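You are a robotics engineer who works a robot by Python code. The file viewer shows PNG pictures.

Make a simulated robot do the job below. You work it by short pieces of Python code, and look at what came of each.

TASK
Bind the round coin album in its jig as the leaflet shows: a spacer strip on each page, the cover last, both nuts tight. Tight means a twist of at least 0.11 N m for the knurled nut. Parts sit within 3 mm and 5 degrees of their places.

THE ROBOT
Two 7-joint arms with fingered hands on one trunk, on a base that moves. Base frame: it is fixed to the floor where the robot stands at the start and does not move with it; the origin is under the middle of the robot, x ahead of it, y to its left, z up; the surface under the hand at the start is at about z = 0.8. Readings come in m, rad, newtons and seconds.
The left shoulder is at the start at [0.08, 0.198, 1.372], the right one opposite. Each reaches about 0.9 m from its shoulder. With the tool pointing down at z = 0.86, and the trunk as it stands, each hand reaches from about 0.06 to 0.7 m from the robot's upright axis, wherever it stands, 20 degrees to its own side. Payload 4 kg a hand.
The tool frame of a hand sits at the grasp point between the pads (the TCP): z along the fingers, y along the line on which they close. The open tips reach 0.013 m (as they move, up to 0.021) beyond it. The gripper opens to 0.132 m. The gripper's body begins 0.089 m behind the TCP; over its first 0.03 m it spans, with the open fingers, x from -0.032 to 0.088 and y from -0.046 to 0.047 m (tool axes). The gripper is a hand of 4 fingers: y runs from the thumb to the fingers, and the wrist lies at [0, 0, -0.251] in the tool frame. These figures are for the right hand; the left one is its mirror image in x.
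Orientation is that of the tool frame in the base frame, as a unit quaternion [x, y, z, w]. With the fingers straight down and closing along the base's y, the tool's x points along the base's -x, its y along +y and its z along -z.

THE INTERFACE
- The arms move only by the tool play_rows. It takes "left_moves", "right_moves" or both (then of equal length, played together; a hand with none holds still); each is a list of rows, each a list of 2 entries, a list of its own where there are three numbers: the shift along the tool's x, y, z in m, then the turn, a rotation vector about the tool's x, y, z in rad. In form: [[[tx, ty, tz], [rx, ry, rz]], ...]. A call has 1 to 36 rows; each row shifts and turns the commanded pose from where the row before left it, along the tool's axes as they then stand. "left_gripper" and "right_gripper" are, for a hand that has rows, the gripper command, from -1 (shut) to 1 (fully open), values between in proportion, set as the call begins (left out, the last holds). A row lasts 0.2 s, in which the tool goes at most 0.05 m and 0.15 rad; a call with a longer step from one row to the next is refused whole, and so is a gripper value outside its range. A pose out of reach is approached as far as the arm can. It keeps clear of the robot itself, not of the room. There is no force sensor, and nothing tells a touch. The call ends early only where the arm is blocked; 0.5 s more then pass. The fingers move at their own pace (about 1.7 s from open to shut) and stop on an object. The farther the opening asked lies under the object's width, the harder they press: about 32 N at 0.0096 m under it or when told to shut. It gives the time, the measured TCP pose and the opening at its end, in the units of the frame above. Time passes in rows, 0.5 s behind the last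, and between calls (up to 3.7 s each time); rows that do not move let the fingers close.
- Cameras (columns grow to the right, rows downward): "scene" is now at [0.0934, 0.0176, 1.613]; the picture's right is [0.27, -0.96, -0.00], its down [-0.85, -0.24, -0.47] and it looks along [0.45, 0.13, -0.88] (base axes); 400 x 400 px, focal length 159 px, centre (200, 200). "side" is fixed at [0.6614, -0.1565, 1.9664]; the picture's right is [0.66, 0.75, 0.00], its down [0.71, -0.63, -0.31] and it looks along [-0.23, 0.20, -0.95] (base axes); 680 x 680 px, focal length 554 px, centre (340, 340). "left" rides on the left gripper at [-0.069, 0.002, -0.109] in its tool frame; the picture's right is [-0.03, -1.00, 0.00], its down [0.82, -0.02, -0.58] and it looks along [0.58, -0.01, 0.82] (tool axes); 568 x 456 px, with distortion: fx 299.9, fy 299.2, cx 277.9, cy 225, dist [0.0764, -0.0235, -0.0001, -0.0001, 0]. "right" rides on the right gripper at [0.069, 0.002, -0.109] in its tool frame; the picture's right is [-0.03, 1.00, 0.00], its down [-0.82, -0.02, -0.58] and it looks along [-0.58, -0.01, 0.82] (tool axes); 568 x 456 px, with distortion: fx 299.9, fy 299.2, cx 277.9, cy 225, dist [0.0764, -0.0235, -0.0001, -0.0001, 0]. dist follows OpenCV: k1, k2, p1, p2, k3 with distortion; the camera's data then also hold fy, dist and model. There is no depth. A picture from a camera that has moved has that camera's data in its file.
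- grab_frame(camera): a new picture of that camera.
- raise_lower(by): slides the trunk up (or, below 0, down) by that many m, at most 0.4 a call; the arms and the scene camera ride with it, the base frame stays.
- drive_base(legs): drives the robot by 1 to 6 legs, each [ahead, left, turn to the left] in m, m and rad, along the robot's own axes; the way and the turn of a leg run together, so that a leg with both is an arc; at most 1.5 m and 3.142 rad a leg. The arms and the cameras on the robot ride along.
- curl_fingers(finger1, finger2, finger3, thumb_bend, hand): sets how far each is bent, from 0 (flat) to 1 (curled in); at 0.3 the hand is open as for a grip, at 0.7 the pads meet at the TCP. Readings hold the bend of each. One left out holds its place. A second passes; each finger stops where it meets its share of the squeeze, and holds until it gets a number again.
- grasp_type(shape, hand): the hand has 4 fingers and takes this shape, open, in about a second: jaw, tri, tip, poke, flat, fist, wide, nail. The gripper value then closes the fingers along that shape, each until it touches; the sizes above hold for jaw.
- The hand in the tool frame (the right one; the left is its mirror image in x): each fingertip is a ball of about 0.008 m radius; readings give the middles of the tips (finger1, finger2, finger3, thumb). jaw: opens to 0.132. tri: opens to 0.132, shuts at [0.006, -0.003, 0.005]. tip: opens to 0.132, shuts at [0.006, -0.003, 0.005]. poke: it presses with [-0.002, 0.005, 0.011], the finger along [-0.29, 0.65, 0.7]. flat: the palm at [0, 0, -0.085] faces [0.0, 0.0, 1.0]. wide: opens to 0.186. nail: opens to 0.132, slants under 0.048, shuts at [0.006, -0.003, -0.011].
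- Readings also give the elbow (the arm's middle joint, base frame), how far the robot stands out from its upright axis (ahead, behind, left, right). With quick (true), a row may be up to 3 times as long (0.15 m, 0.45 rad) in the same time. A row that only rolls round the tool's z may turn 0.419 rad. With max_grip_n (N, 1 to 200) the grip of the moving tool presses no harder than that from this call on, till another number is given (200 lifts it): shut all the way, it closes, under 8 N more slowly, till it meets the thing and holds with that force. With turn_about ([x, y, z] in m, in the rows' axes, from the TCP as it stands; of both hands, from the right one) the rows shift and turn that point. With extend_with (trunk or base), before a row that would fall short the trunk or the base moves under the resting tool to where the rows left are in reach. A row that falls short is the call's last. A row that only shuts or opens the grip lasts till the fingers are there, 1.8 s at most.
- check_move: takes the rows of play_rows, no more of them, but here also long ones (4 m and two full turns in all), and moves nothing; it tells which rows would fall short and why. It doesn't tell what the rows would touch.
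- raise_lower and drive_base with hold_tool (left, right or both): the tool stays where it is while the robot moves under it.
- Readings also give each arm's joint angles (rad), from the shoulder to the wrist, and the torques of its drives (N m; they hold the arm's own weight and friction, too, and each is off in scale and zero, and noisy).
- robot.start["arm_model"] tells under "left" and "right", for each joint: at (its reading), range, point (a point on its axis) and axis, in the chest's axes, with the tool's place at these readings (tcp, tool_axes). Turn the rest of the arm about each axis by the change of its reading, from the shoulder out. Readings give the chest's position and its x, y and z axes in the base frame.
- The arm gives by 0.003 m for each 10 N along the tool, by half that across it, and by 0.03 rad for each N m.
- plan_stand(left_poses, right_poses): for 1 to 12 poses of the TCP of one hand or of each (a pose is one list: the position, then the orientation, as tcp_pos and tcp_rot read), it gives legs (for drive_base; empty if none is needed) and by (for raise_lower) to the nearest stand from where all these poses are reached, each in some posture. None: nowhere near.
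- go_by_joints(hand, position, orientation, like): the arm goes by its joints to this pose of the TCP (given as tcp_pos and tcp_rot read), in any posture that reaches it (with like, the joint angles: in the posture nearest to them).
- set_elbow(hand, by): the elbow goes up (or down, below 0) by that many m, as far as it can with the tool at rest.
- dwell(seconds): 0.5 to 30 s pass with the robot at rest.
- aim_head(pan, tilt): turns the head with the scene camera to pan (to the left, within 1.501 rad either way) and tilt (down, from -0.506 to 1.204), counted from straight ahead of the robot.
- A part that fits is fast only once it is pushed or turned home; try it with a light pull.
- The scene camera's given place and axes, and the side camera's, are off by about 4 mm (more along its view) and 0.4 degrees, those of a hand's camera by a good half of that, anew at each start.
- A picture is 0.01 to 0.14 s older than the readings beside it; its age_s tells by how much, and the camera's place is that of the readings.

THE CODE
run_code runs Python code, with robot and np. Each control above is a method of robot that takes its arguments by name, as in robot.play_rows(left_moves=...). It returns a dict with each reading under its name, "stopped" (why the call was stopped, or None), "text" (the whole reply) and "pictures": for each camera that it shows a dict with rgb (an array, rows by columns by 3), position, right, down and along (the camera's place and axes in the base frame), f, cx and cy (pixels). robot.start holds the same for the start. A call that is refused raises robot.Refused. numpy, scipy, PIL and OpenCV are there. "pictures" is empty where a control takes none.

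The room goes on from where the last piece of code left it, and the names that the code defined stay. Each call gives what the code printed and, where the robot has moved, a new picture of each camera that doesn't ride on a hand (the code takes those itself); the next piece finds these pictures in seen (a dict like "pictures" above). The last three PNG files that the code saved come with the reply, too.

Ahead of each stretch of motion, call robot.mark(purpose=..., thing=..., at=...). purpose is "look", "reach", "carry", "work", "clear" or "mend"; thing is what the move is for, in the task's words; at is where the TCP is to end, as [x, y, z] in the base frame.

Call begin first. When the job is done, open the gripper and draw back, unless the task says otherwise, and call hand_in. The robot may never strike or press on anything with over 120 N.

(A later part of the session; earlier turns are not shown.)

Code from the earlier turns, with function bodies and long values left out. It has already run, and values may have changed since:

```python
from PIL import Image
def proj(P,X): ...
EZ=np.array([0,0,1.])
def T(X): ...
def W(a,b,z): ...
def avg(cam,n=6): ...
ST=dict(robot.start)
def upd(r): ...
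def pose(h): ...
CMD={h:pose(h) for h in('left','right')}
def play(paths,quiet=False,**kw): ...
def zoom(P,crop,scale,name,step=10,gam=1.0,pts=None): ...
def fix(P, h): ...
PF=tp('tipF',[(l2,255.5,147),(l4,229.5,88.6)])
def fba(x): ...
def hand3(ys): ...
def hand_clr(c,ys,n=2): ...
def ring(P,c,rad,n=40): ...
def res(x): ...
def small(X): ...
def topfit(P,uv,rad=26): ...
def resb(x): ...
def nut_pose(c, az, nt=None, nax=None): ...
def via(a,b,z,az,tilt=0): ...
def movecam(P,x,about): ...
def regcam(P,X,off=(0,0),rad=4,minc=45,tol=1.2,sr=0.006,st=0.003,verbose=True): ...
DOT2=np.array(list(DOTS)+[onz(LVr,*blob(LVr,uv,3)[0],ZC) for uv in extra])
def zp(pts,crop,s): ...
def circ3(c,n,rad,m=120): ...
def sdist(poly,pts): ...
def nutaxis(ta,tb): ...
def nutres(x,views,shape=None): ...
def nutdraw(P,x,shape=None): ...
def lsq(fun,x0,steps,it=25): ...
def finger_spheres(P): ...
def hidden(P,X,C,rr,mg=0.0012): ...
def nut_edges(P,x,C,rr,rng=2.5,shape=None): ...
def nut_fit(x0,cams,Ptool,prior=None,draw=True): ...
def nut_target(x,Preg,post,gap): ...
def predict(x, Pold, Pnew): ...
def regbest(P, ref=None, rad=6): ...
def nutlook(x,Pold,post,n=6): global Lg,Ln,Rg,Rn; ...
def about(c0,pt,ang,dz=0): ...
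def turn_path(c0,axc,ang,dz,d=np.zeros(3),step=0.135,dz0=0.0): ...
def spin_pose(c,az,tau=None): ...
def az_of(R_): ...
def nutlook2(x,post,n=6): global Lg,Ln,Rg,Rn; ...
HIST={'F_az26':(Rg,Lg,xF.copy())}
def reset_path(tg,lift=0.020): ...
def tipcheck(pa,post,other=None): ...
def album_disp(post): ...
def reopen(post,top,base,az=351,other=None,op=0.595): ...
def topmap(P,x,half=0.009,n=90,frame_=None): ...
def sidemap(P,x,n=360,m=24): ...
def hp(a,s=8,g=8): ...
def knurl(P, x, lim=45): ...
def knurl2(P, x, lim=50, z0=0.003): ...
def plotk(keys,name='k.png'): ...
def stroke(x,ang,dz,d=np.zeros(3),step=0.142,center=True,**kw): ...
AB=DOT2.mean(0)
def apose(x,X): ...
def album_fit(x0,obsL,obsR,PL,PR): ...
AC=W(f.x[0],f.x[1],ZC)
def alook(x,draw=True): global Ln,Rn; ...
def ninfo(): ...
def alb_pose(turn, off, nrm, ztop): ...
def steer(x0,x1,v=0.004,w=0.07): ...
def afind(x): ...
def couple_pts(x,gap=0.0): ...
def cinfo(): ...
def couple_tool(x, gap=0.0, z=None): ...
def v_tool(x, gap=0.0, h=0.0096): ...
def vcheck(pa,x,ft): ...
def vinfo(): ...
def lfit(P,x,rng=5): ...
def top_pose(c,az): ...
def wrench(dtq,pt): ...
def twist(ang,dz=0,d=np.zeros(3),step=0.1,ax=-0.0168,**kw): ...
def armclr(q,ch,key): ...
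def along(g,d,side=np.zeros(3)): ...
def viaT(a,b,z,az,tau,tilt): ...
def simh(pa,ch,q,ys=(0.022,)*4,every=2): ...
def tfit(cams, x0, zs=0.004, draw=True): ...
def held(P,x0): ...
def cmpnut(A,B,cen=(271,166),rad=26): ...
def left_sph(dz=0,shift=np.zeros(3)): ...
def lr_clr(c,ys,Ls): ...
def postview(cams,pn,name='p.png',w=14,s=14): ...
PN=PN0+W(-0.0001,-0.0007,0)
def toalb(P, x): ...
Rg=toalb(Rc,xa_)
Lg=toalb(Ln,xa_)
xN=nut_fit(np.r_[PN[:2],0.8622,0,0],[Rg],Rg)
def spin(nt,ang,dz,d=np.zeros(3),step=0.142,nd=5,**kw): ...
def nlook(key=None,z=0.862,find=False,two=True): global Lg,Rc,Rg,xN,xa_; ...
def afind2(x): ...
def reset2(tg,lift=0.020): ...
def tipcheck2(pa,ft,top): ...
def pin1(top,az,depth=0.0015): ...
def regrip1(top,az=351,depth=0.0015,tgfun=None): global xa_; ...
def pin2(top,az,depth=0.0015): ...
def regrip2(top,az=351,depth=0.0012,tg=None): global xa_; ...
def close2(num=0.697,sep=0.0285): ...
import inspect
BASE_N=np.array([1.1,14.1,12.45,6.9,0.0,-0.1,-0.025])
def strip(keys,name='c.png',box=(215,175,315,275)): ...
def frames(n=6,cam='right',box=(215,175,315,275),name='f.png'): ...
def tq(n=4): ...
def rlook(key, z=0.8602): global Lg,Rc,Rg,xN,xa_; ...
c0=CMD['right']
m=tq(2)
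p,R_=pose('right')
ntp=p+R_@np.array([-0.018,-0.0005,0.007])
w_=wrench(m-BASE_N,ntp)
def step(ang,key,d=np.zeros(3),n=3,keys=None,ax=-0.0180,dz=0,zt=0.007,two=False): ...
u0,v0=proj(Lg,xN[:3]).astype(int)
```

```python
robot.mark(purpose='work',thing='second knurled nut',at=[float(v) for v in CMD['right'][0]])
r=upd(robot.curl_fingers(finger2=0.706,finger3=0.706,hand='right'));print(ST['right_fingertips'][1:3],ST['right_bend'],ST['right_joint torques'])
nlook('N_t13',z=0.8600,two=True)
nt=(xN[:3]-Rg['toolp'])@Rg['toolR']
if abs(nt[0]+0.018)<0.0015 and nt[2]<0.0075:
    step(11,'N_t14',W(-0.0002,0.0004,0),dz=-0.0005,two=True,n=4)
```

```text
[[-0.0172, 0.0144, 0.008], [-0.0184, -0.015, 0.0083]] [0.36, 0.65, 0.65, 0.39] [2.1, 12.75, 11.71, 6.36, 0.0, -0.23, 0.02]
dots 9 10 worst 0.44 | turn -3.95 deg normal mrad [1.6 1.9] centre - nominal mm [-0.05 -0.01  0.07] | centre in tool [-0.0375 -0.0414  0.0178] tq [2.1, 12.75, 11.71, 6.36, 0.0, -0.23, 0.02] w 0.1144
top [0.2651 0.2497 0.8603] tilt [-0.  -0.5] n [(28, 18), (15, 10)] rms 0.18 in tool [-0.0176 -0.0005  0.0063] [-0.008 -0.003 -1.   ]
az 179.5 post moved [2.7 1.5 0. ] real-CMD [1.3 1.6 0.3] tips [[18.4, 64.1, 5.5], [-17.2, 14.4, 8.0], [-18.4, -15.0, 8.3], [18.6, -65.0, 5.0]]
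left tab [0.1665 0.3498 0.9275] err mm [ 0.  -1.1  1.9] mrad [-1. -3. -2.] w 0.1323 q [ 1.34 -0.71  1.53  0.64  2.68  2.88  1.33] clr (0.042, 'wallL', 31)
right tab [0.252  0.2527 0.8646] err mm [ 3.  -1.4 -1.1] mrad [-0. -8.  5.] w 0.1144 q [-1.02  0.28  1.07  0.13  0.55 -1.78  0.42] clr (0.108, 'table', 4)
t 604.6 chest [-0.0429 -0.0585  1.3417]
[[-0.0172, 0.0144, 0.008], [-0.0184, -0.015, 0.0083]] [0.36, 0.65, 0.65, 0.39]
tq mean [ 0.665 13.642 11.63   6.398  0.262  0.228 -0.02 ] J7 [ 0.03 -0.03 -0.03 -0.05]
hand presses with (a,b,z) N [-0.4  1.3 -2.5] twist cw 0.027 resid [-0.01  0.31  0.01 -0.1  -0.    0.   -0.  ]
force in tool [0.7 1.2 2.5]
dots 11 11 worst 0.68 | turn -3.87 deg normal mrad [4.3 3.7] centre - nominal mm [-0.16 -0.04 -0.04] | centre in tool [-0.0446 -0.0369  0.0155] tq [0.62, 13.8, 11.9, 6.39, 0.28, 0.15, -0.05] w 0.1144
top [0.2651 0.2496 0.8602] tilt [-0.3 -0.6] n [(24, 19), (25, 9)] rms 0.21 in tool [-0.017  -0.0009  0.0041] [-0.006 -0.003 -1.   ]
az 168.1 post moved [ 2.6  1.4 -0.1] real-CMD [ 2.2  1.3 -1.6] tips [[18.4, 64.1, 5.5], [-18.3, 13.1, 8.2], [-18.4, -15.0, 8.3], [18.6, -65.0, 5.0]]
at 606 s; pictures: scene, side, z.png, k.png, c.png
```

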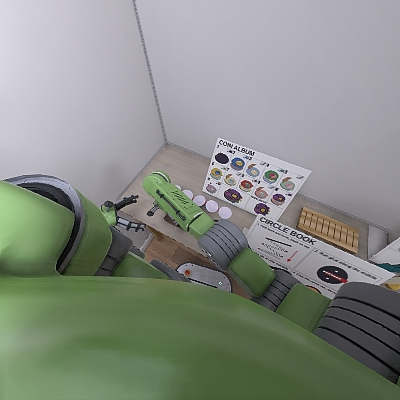

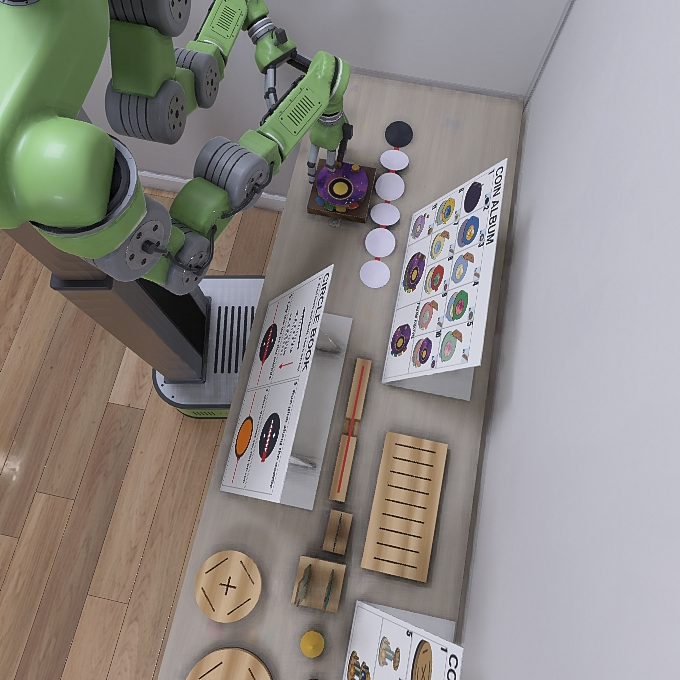

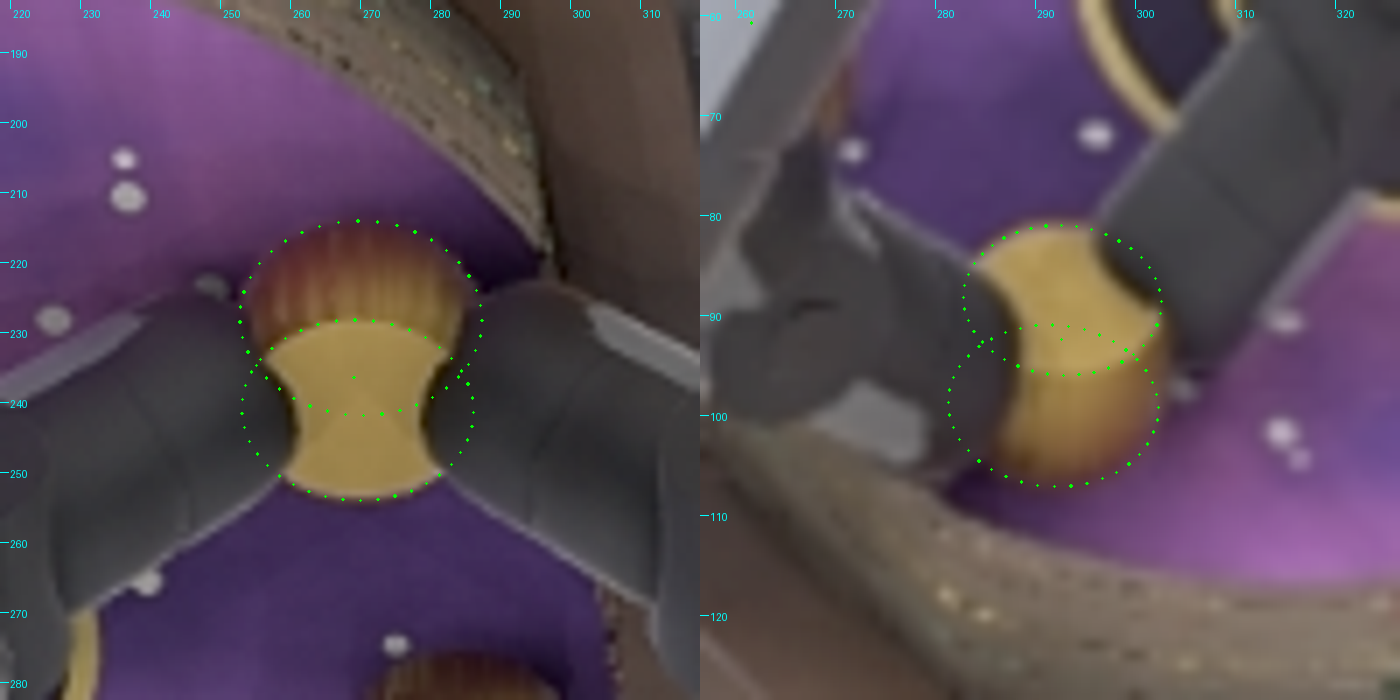

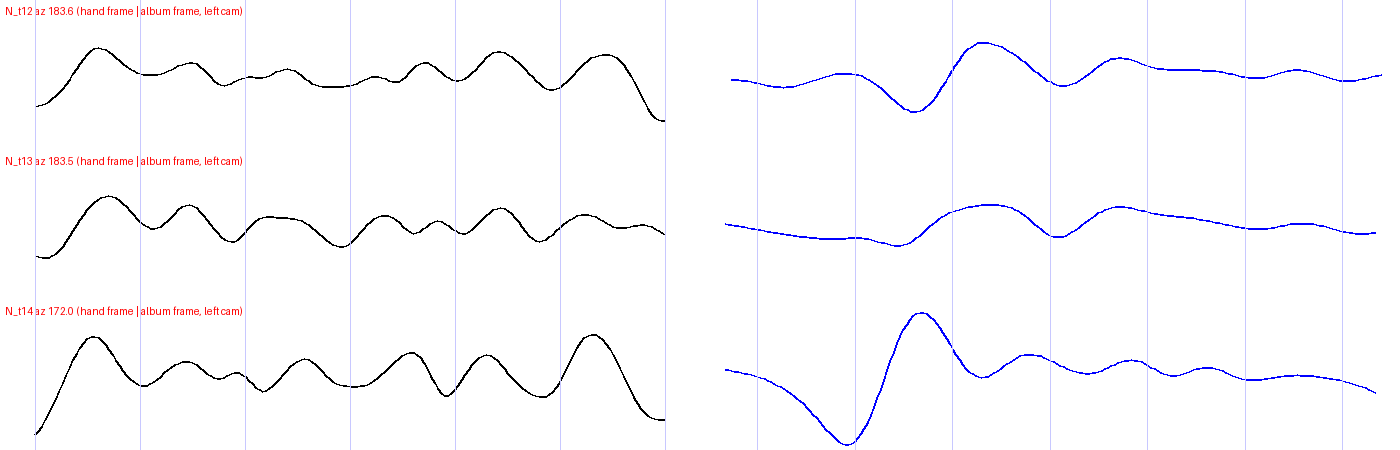

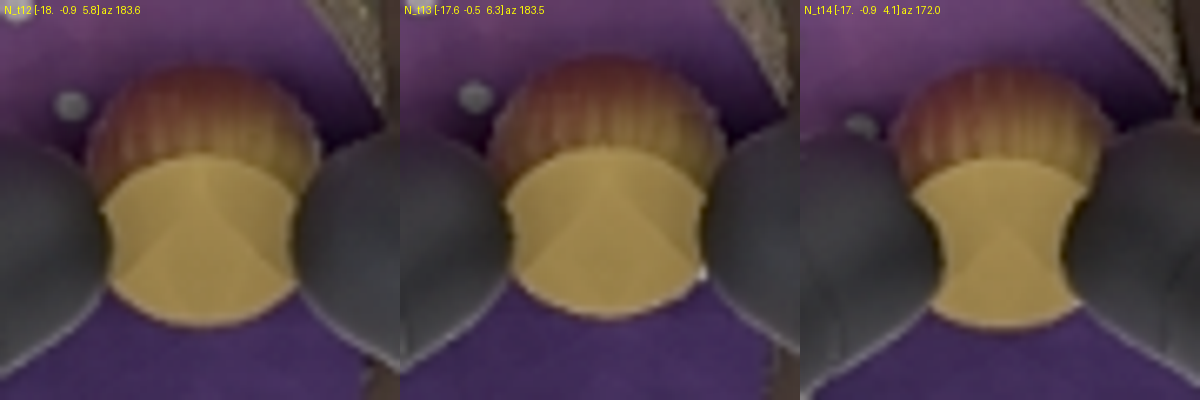

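```python
fr=[]
for j in range(4):
    r=upd(robot.dwell(seconds=0.5));print(ST['time'],ST['right_fingertips'][1:3],ST['right_bend'],ST['right_joint torques'])
    for i in range(2):
        P=robot.grab_frame(camera='right')['pictures']['right']
        fr.append(np.array(Image.fromarray(np.clip(255*(P['rgb'][175:315,200:340]/255.)**0.75,0,255).astype(np.uint8)).resize((400,400),Image.BICUBIC)))
Image.fromarray(np.vstack([np.hstack(fr[:4]),np.hstack(fr[4:])])).save('f.png')
strip(['F_grip4b','F_4a','F_4b','F_4c','F_start5','F_grip5','F_5a','F_5b'],box=(200,100,340,240))
```

```text
607.0 [[-0.018, 0.0106, 0.0078], [-0.0184, -0.0115, 0.0066]] [0.36, 0.67, 0.67, 0.39] [1.34, 14.03, 12.31, 6.75, -0.03, 0.19, -0.06]
607.6 [[-0.018, 0.0106, 0.0078], [-0.0183, -0.0117, 0.0079]] [0.36, 0.67, 0.66, 0.39] [0.91, 13.85, 11.79, 6.74, 0.04, 0.18, -0.1]
608.4 [[-0.0184, 0.0113, 0.0093], [-0.0182, -0.012, 0.0092]] [0.36, 0.66, 0.66, 0.39] [2.05, 12.45, 10.1, 5.17, 0.06, 0.06, -0.07]
609.5 [[-0.0182, 0.0119, 0.0109], [-0.0182, -0.0111, 0.0086]] [0.36, 0.65, 0.67, 0.39] [3.0, 11.05, 9.3, 4.61, -0.66, -0.08, -0.04]
at 610 s; pictures: scene, side, f.png, c.png
```

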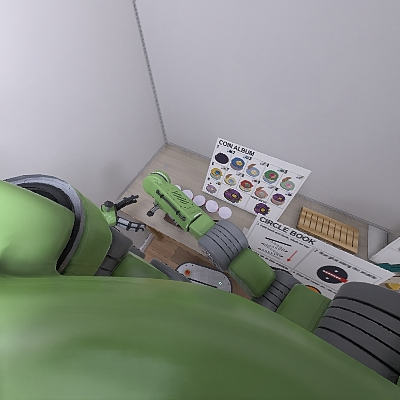

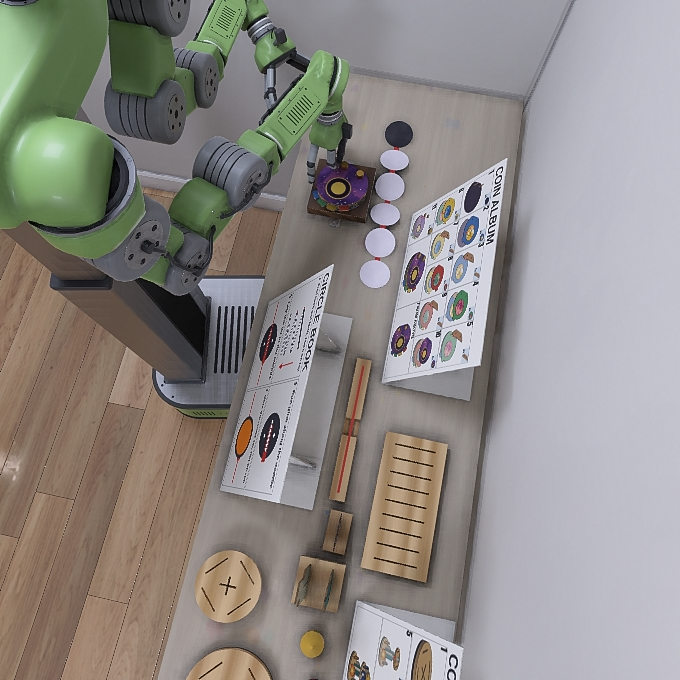

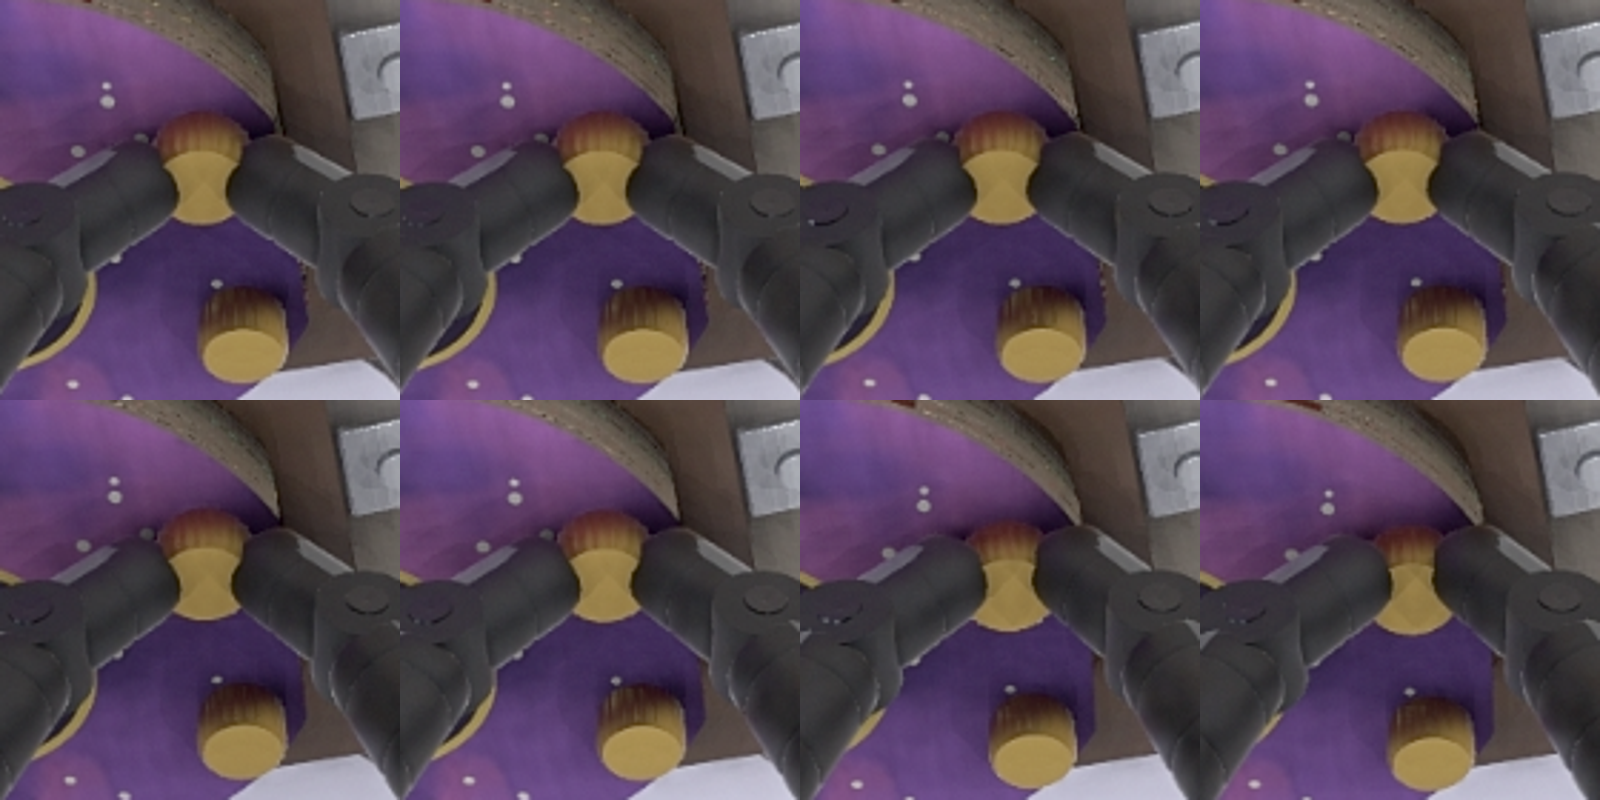

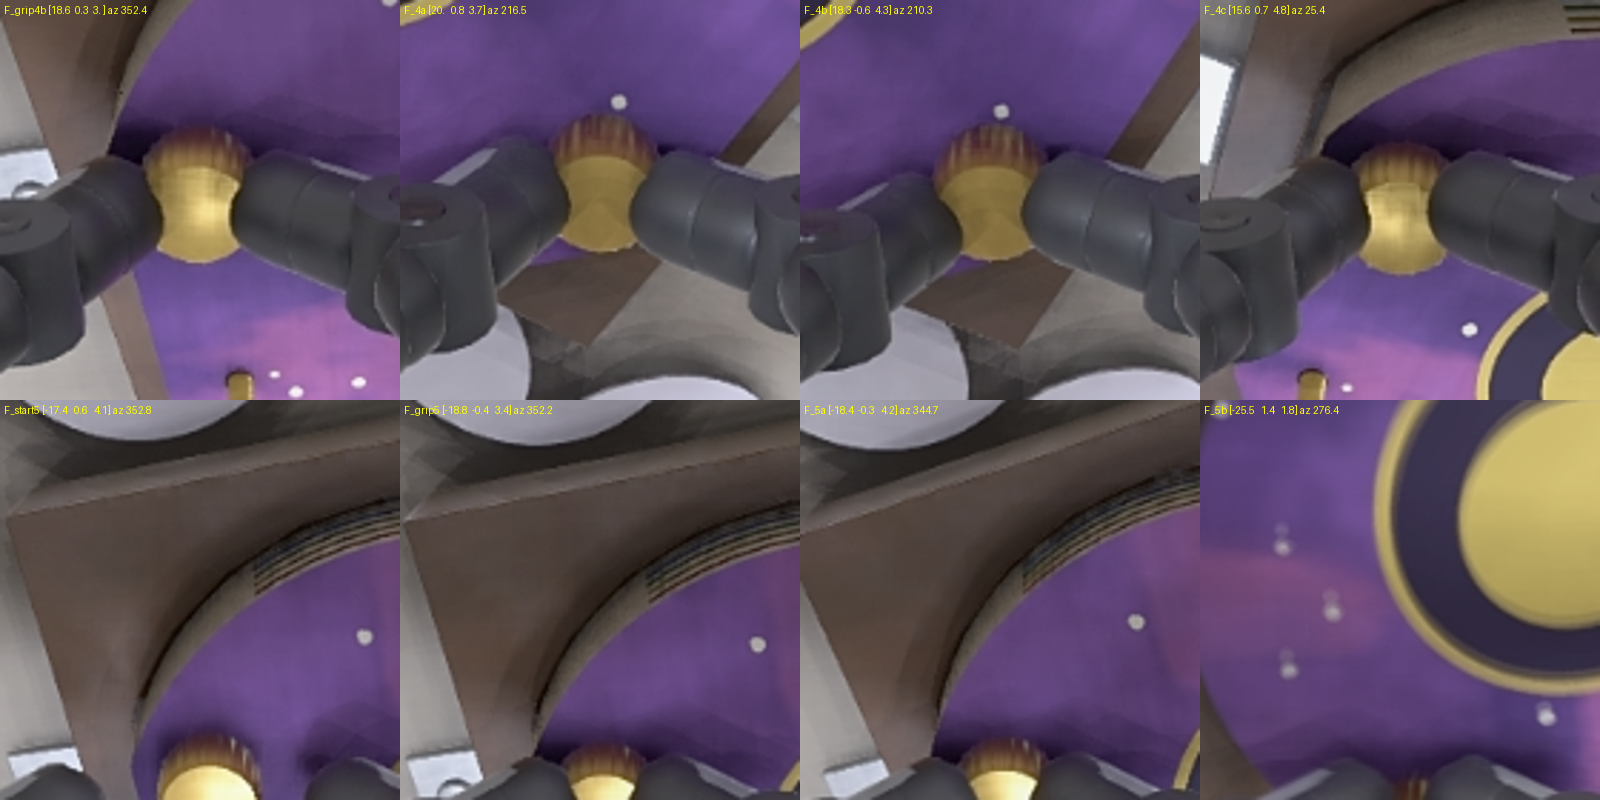

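```python
Ln_=fix(avg('left',4),'left');Rn_=fix(avg('right',4),'right')
Image.fromarray(Ln_['rgb'][0:230,150:440]).resize((1160,920),Image.BICUBIC).save('l.png')
Image.fromarray(Rn_['rgb']).resize((1136,912),Image.BICUBIC).save('r.png')
S=robot.grab_frame(camera='side')['pictures']['side']
Image.fromarray(S['rgb'][130:240,285:405]).resize((960,880),Image.BICUBIC).save('s.png')
```

```text
at 616 s; pictures: l.png, r.png, s.png
```

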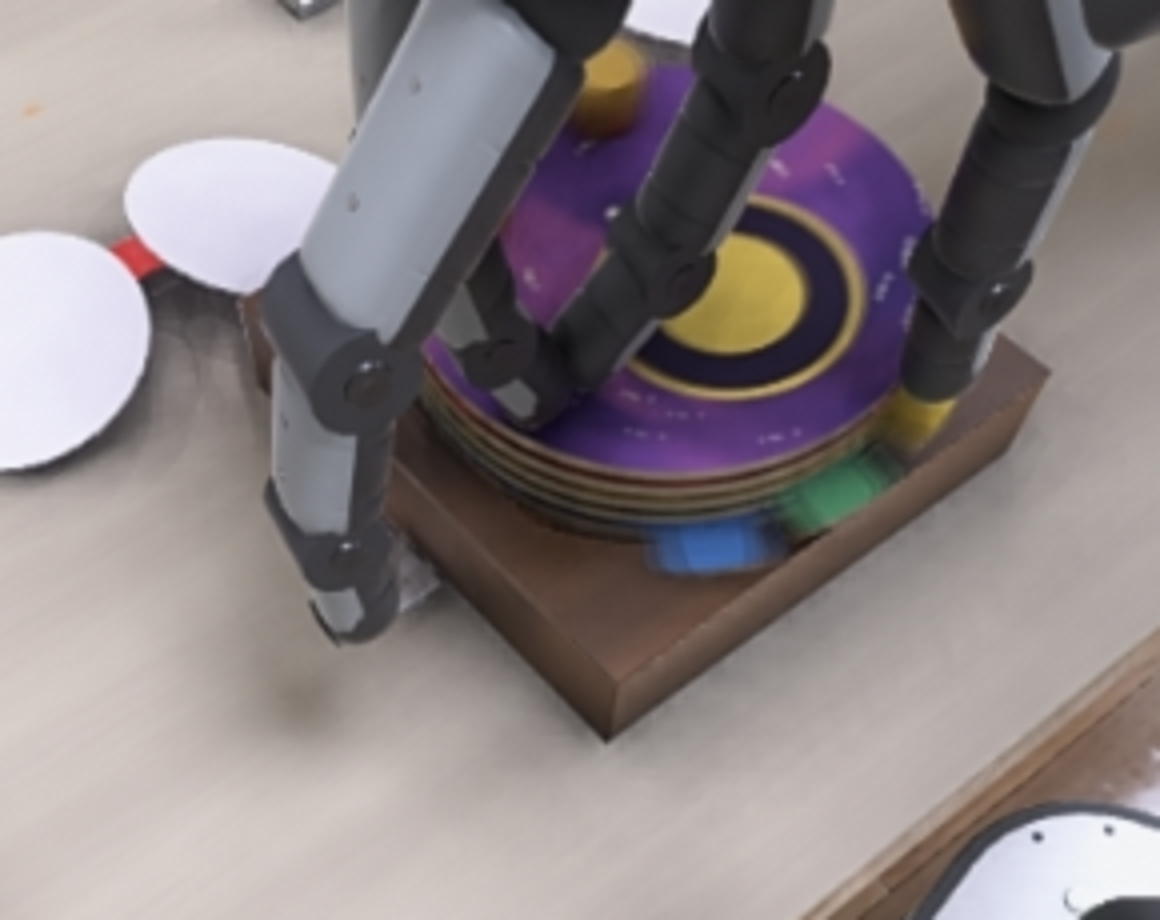

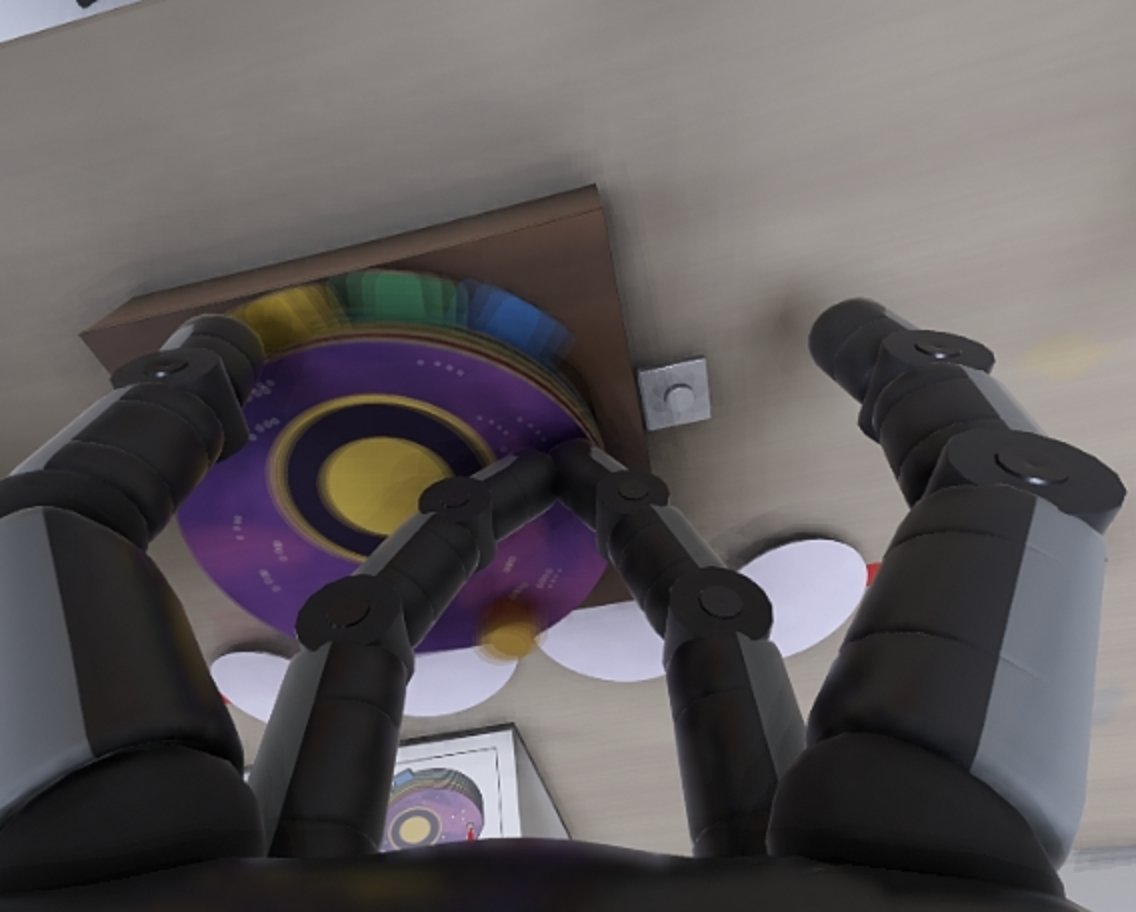

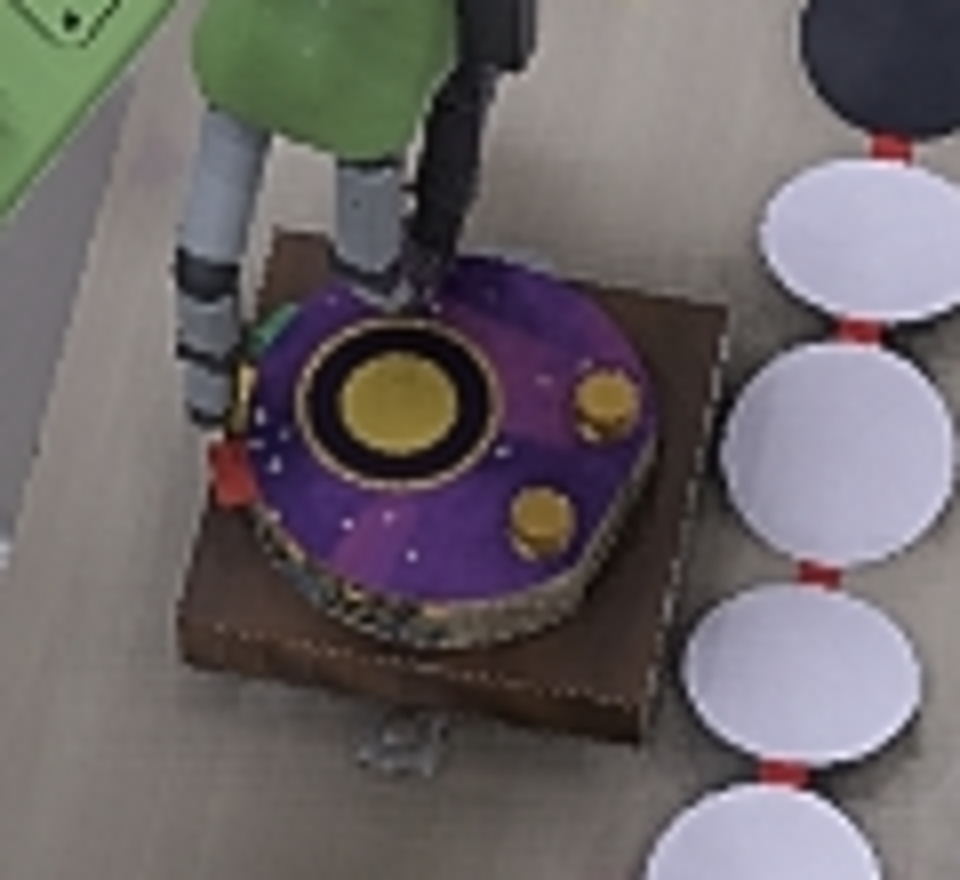

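```python
c0=CMD['right'];pa=[(c0[0]+EZ*z,c0[1]) for z in(0.012,0.026,0.034)]
robot.mark(purpose='mend',thing='coin album',at=[float(v) for v in pa[-1][0]])
r=play({'right':pa})
r=upd(robot.curl_fingers(finger2=0.68,finger3=0.68,hand='right'));print(ST['right_fingertips'],ST['right_bend'],ST['right_joint torques'])
Ln_=fix(avg('left',4),'left');Rn_=fix(avg('right',4),'right')
Image.fromarray(Ln_['rgb'][0:230,150:440]).resize((1160,920),Image.BICUBIC).save('l.png')
Image.fromarray(Rn_['rgb']).resize((1136,912),Image.BICUBIC).save('r.png')
S=avg('side',4)
Image.fromarray(S['rgb'][130:240,285:405]).resize((960,880),Image.BICUBIC).save('s.png')
```

```text
left tab [0.1667 0.3516 0.9275] err mm [0.3 0.7 1.9] mrad [-1. -2. -2.] w 0.1323 q [ 1.34 -0.71  1.54  0.64  2.68  2.88  1.33] clr (0.04, 'wallL', 31)
right tab [0.2514 0.2514 0.8975] err mm [ 2.4 -2.7 -2.2] mrad [-8. -8.  5.] w 0.1144 q [-1.02  0.24  1.19  0.12  0.59 -1.87  0.46] clr (0.142, 'table', 4)
t 617.3 chest [-0.0423 -0.0574  1.3424]
[[0.0184, 0.0641, 0.0055], [-0.0184, 0.0114, 0.0052], [-0.019, -0.0108, 0.0059], [0.0186, -0.065, 0.005]] [0.36, 0.68, 0.68, 0.39] [1.19, 13.86, 12.72, 7.06, 0.03, -0.09, -0.02]
at 618 s; pictures: scene, side, l.png, r.png, s.png
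```

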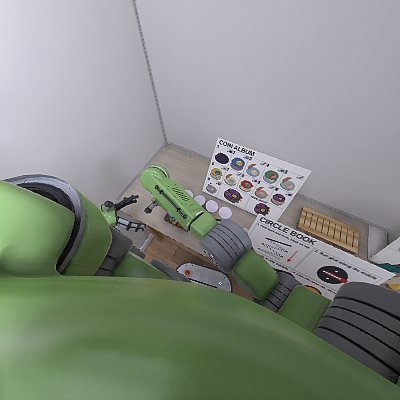

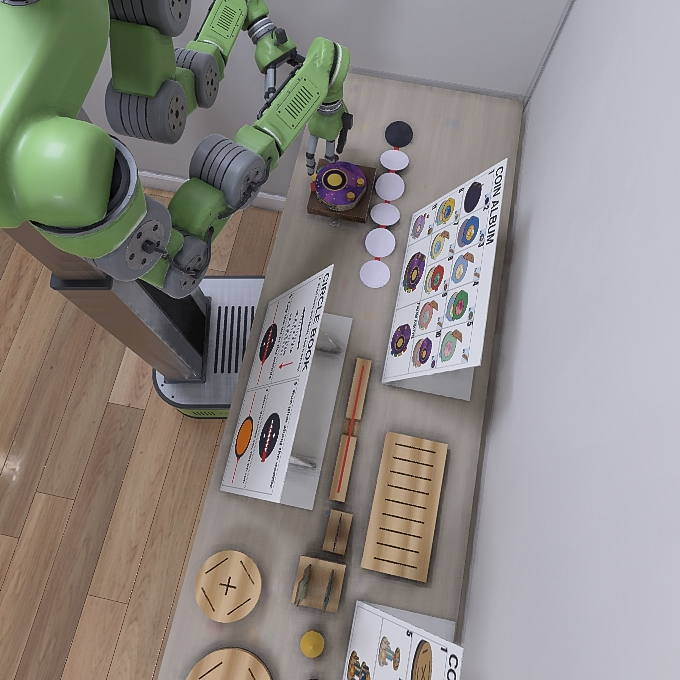

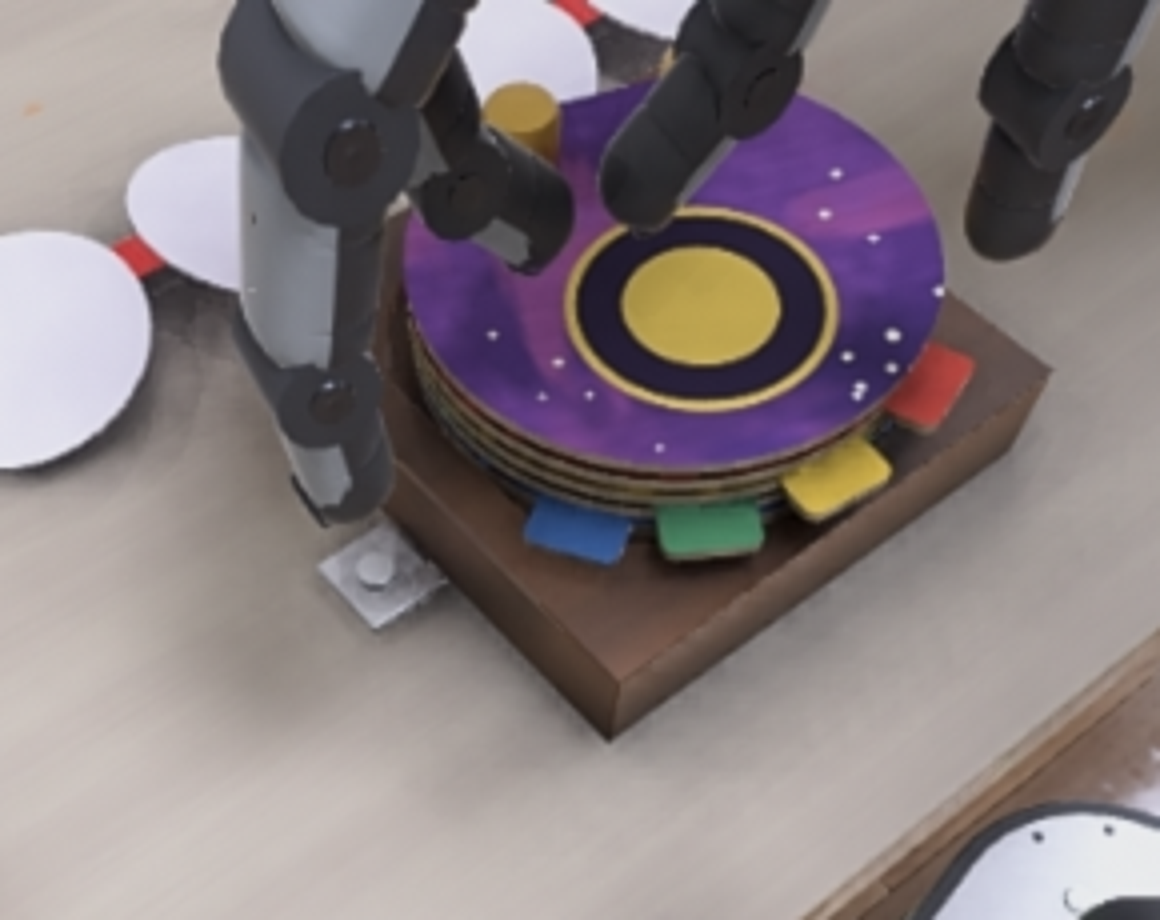

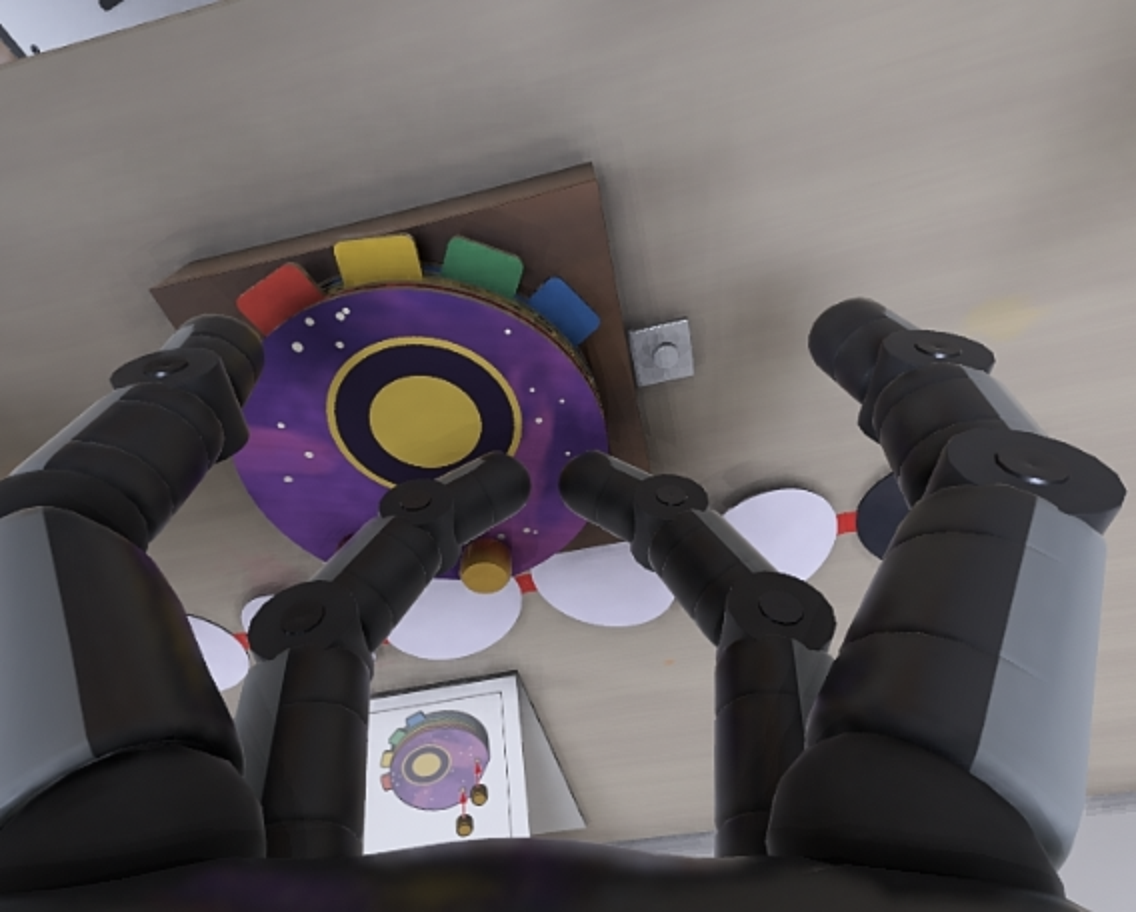

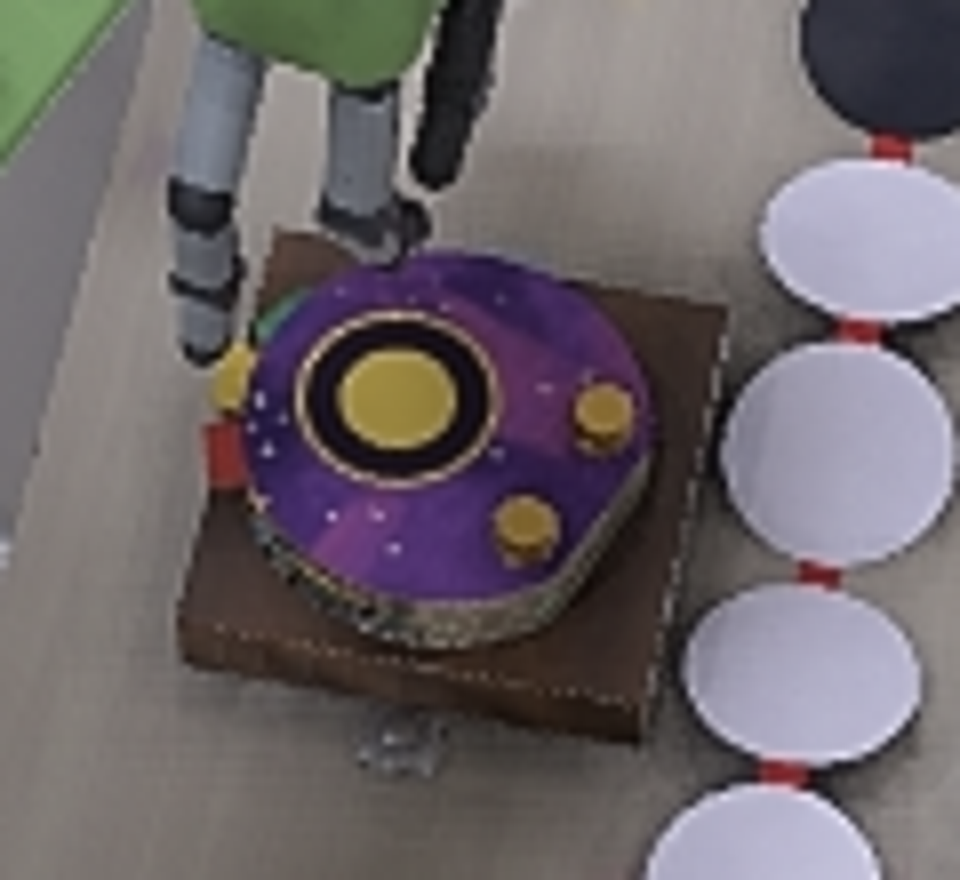

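```python
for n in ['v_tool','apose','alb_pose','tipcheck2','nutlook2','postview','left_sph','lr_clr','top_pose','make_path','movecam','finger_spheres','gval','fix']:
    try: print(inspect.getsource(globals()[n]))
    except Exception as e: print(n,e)
print('AC',T(AC),'AB',T(AB),'PN',T(PN),'PF',T(PF));print(np.round(T(DOT2),4))
import types
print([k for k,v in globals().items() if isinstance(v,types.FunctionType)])
```

```text
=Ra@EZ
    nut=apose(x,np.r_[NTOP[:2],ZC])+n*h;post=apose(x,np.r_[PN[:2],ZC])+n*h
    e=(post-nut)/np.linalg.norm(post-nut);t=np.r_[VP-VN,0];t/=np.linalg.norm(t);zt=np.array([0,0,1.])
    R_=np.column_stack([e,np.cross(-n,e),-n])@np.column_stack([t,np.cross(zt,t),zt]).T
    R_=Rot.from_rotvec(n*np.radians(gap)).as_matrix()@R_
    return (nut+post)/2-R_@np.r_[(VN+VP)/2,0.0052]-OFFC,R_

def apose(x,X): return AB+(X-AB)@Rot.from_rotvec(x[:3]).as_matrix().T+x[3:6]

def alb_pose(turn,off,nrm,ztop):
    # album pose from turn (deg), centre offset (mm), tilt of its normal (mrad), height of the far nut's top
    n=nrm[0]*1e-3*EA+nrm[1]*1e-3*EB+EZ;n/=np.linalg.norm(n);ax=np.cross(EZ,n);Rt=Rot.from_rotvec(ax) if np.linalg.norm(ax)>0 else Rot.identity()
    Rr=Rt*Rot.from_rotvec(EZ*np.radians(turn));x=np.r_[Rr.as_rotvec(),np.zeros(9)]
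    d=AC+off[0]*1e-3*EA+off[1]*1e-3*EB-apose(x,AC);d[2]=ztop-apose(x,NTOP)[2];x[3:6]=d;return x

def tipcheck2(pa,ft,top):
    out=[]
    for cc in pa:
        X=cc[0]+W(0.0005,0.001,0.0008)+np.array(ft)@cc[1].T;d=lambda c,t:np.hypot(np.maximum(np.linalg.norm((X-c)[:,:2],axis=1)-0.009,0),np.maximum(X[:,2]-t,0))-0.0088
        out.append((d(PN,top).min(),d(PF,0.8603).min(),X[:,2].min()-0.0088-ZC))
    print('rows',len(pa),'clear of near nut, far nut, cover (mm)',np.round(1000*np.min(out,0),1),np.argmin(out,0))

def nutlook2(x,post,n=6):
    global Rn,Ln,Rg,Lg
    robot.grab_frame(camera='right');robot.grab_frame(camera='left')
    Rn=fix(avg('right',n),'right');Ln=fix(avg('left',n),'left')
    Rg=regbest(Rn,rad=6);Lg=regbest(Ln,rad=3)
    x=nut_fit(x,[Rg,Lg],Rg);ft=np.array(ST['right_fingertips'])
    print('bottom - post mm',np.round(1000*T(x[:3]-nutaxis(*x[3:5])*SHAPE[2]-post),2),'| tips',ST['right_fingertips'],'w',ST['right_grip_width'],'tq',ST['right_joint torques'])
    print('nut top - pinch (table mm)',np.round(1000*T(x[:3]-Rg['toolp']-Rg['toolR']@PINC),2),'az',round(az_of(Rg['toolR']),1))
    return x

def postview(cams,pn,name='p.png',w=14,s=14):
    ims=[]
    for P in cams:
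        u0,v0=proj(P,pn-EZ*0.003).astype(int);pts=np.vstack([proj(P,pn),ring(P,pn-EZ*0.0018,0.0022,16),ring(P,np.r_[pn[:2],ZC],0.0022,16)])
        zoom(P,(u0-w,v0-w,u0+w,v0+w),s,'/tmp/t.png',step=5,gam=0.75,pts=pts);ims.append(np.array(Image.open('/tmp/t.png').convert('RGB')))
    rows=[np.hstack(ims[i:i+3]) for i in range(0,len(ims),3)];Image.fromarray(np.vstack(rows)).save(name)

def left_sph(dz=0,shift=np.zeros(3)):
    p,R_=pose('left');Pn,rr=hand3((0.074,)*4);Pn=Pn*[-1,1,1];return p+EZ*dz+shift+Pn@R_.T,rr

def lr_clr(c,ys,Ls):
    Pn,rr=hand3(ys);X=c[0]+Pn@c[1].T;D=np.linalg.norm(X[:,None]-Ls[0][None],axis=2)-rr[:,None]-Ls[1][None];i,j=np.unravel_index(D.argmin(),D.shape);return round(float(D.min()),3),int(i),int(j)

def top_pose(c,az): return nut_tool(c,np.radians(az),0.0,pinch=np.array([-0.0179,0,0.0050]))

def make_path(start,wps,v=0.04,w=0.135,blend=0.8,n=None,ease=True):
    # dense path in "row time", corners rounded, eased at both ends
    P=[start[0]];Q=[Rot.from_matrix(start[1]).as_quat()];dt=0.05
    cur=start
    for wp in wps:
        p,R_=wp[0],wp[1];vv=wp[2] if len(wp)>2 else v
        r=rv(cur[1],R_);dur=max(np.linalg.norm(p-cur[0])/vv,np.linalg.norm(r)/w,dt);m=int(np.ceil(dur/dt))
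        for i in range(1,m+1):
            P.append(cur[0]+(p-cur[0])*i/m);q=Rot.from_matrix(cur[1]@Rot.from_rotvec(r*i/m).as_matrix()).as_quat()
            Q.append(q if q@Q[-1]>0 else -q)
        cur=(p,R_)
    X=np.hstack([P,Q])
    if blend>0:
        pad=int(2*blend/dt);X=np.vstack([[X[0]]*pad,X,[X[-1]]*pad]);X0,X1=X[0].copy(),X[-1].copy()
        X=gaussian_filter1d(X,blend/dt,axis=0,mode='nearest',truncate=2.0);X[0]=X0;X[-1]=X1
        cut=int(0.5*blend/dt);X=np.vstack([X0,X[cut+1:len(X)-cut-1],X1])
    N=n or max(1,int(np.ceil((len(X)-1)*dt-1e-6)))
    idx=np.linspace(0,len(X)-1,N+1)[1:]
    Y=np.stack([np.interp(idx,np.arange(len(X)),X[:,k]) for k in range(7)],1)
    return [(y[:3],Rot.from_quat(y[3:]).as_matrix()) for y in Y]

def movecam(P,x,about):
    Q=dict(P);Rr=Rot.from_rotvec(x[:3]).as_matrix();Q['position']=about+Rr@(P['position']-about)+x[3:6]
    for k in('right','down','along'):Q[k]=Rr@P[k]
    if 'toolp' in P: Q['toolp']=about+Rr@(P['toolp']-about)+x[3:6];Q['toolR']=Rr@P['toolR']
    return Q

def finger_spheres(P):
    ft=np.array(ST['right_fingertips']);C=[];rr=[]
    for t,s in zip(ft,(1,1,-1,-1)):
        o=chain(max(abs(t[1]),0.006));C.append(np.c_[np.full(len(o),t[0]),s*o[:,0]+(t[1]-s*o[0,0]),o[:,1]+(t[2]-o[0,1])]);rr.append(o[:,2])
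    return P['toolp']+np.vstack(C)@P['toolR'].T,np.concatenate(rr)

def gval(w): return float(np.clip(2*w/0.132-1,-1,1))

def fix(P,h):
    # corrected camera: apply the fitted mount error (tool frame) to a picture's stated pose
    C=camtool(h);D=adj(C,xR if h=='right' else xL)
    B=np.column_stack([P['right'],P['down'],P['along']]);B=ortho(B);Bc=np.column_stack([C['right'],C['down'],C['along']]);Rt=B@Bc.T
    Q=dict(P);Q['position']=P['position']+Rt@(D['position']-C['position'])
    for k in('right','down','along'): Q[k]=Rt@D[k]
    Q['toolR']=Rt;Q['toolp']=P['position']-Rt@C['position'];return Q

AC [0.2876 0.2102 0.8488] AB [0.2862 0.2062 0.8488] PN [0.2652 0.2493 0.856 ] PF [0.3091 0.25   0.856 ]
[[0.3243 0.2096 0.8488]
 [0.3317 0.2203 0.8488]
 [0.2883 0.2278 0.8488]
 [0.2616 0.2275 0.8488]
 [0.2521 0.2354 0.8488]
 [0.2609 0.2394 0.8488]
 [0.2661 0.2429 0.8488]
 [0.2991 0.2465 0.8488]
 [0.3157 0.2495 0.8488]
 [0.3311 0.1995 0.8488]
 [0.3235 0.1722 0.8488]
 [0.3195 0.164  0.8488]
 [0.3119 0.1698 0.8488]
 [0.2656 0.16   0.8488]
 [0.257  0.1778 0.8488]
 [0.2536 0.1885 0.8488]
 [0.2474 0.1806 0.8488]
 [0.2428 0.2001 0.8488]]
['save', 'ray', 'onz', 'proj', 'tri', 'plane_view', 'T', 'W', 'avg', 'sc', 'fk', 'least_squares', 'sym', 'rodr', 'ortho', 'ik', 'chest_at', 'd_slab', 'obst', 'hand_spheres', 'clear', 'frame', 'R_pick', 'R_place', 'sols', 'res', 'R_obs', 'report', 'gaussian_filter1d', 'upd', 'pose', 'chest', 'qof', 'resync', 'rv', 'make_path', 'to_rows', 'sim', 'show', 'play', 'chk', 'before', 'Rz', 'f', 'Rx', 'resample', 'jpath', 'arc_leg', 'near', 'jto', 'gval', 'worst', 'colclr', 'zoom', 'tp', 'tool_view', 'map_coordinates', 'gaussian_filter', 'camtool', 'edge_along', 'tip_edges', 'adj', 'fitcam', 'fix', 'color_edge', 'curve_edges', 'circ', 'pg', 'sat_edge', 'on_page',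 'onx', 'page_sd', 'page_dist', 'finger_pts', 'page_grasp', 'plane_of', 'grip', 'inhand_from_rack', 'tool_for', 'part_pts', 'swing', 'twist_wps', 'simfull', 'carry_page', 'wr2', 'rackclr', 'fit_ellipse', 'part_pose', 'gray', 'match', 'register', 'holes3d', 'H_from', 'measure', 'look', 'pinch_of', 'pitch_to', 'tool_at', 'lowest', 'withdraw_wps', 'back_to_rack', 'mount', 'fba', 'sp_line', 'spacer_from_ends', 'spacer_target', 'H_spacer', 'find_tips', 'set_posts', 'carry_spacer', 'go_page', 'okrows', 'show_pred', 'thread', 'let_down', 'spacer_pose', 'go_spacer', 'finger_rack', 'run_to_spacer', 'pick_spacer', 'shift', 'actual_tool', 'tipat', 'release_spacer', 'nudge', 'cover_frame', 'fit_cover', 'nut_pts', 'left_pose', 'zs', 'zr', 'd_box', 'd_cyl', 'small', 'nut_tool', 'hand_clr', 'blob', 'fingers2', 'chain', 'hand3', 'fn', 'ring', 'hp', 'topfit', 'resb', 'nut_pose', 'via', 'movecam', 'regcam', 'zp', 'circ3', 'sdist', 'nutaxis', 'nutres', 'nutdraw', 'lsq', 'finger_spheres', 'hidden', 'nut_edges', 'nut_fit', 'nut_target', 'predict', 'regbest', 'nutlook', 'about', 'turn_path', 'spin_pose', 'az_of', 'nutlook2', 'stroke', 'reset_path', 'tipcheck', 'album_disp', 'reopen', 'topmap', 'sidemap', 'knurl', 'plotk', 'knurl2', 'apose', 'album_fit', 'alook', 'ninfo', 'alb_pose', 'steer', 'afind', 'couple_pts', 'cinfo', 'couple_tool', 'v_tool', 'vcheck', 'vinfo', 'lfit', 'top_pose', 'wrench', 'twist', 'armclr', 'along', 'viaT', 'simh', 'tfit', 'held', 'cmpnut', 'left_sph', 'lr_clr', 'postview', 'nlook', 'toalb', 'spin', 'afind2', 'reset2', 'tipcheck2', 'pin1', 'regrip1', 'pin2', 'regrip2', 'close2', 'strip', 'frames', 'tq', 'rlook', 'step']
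at 618 s; pictures: none, as the robot has not moved
```

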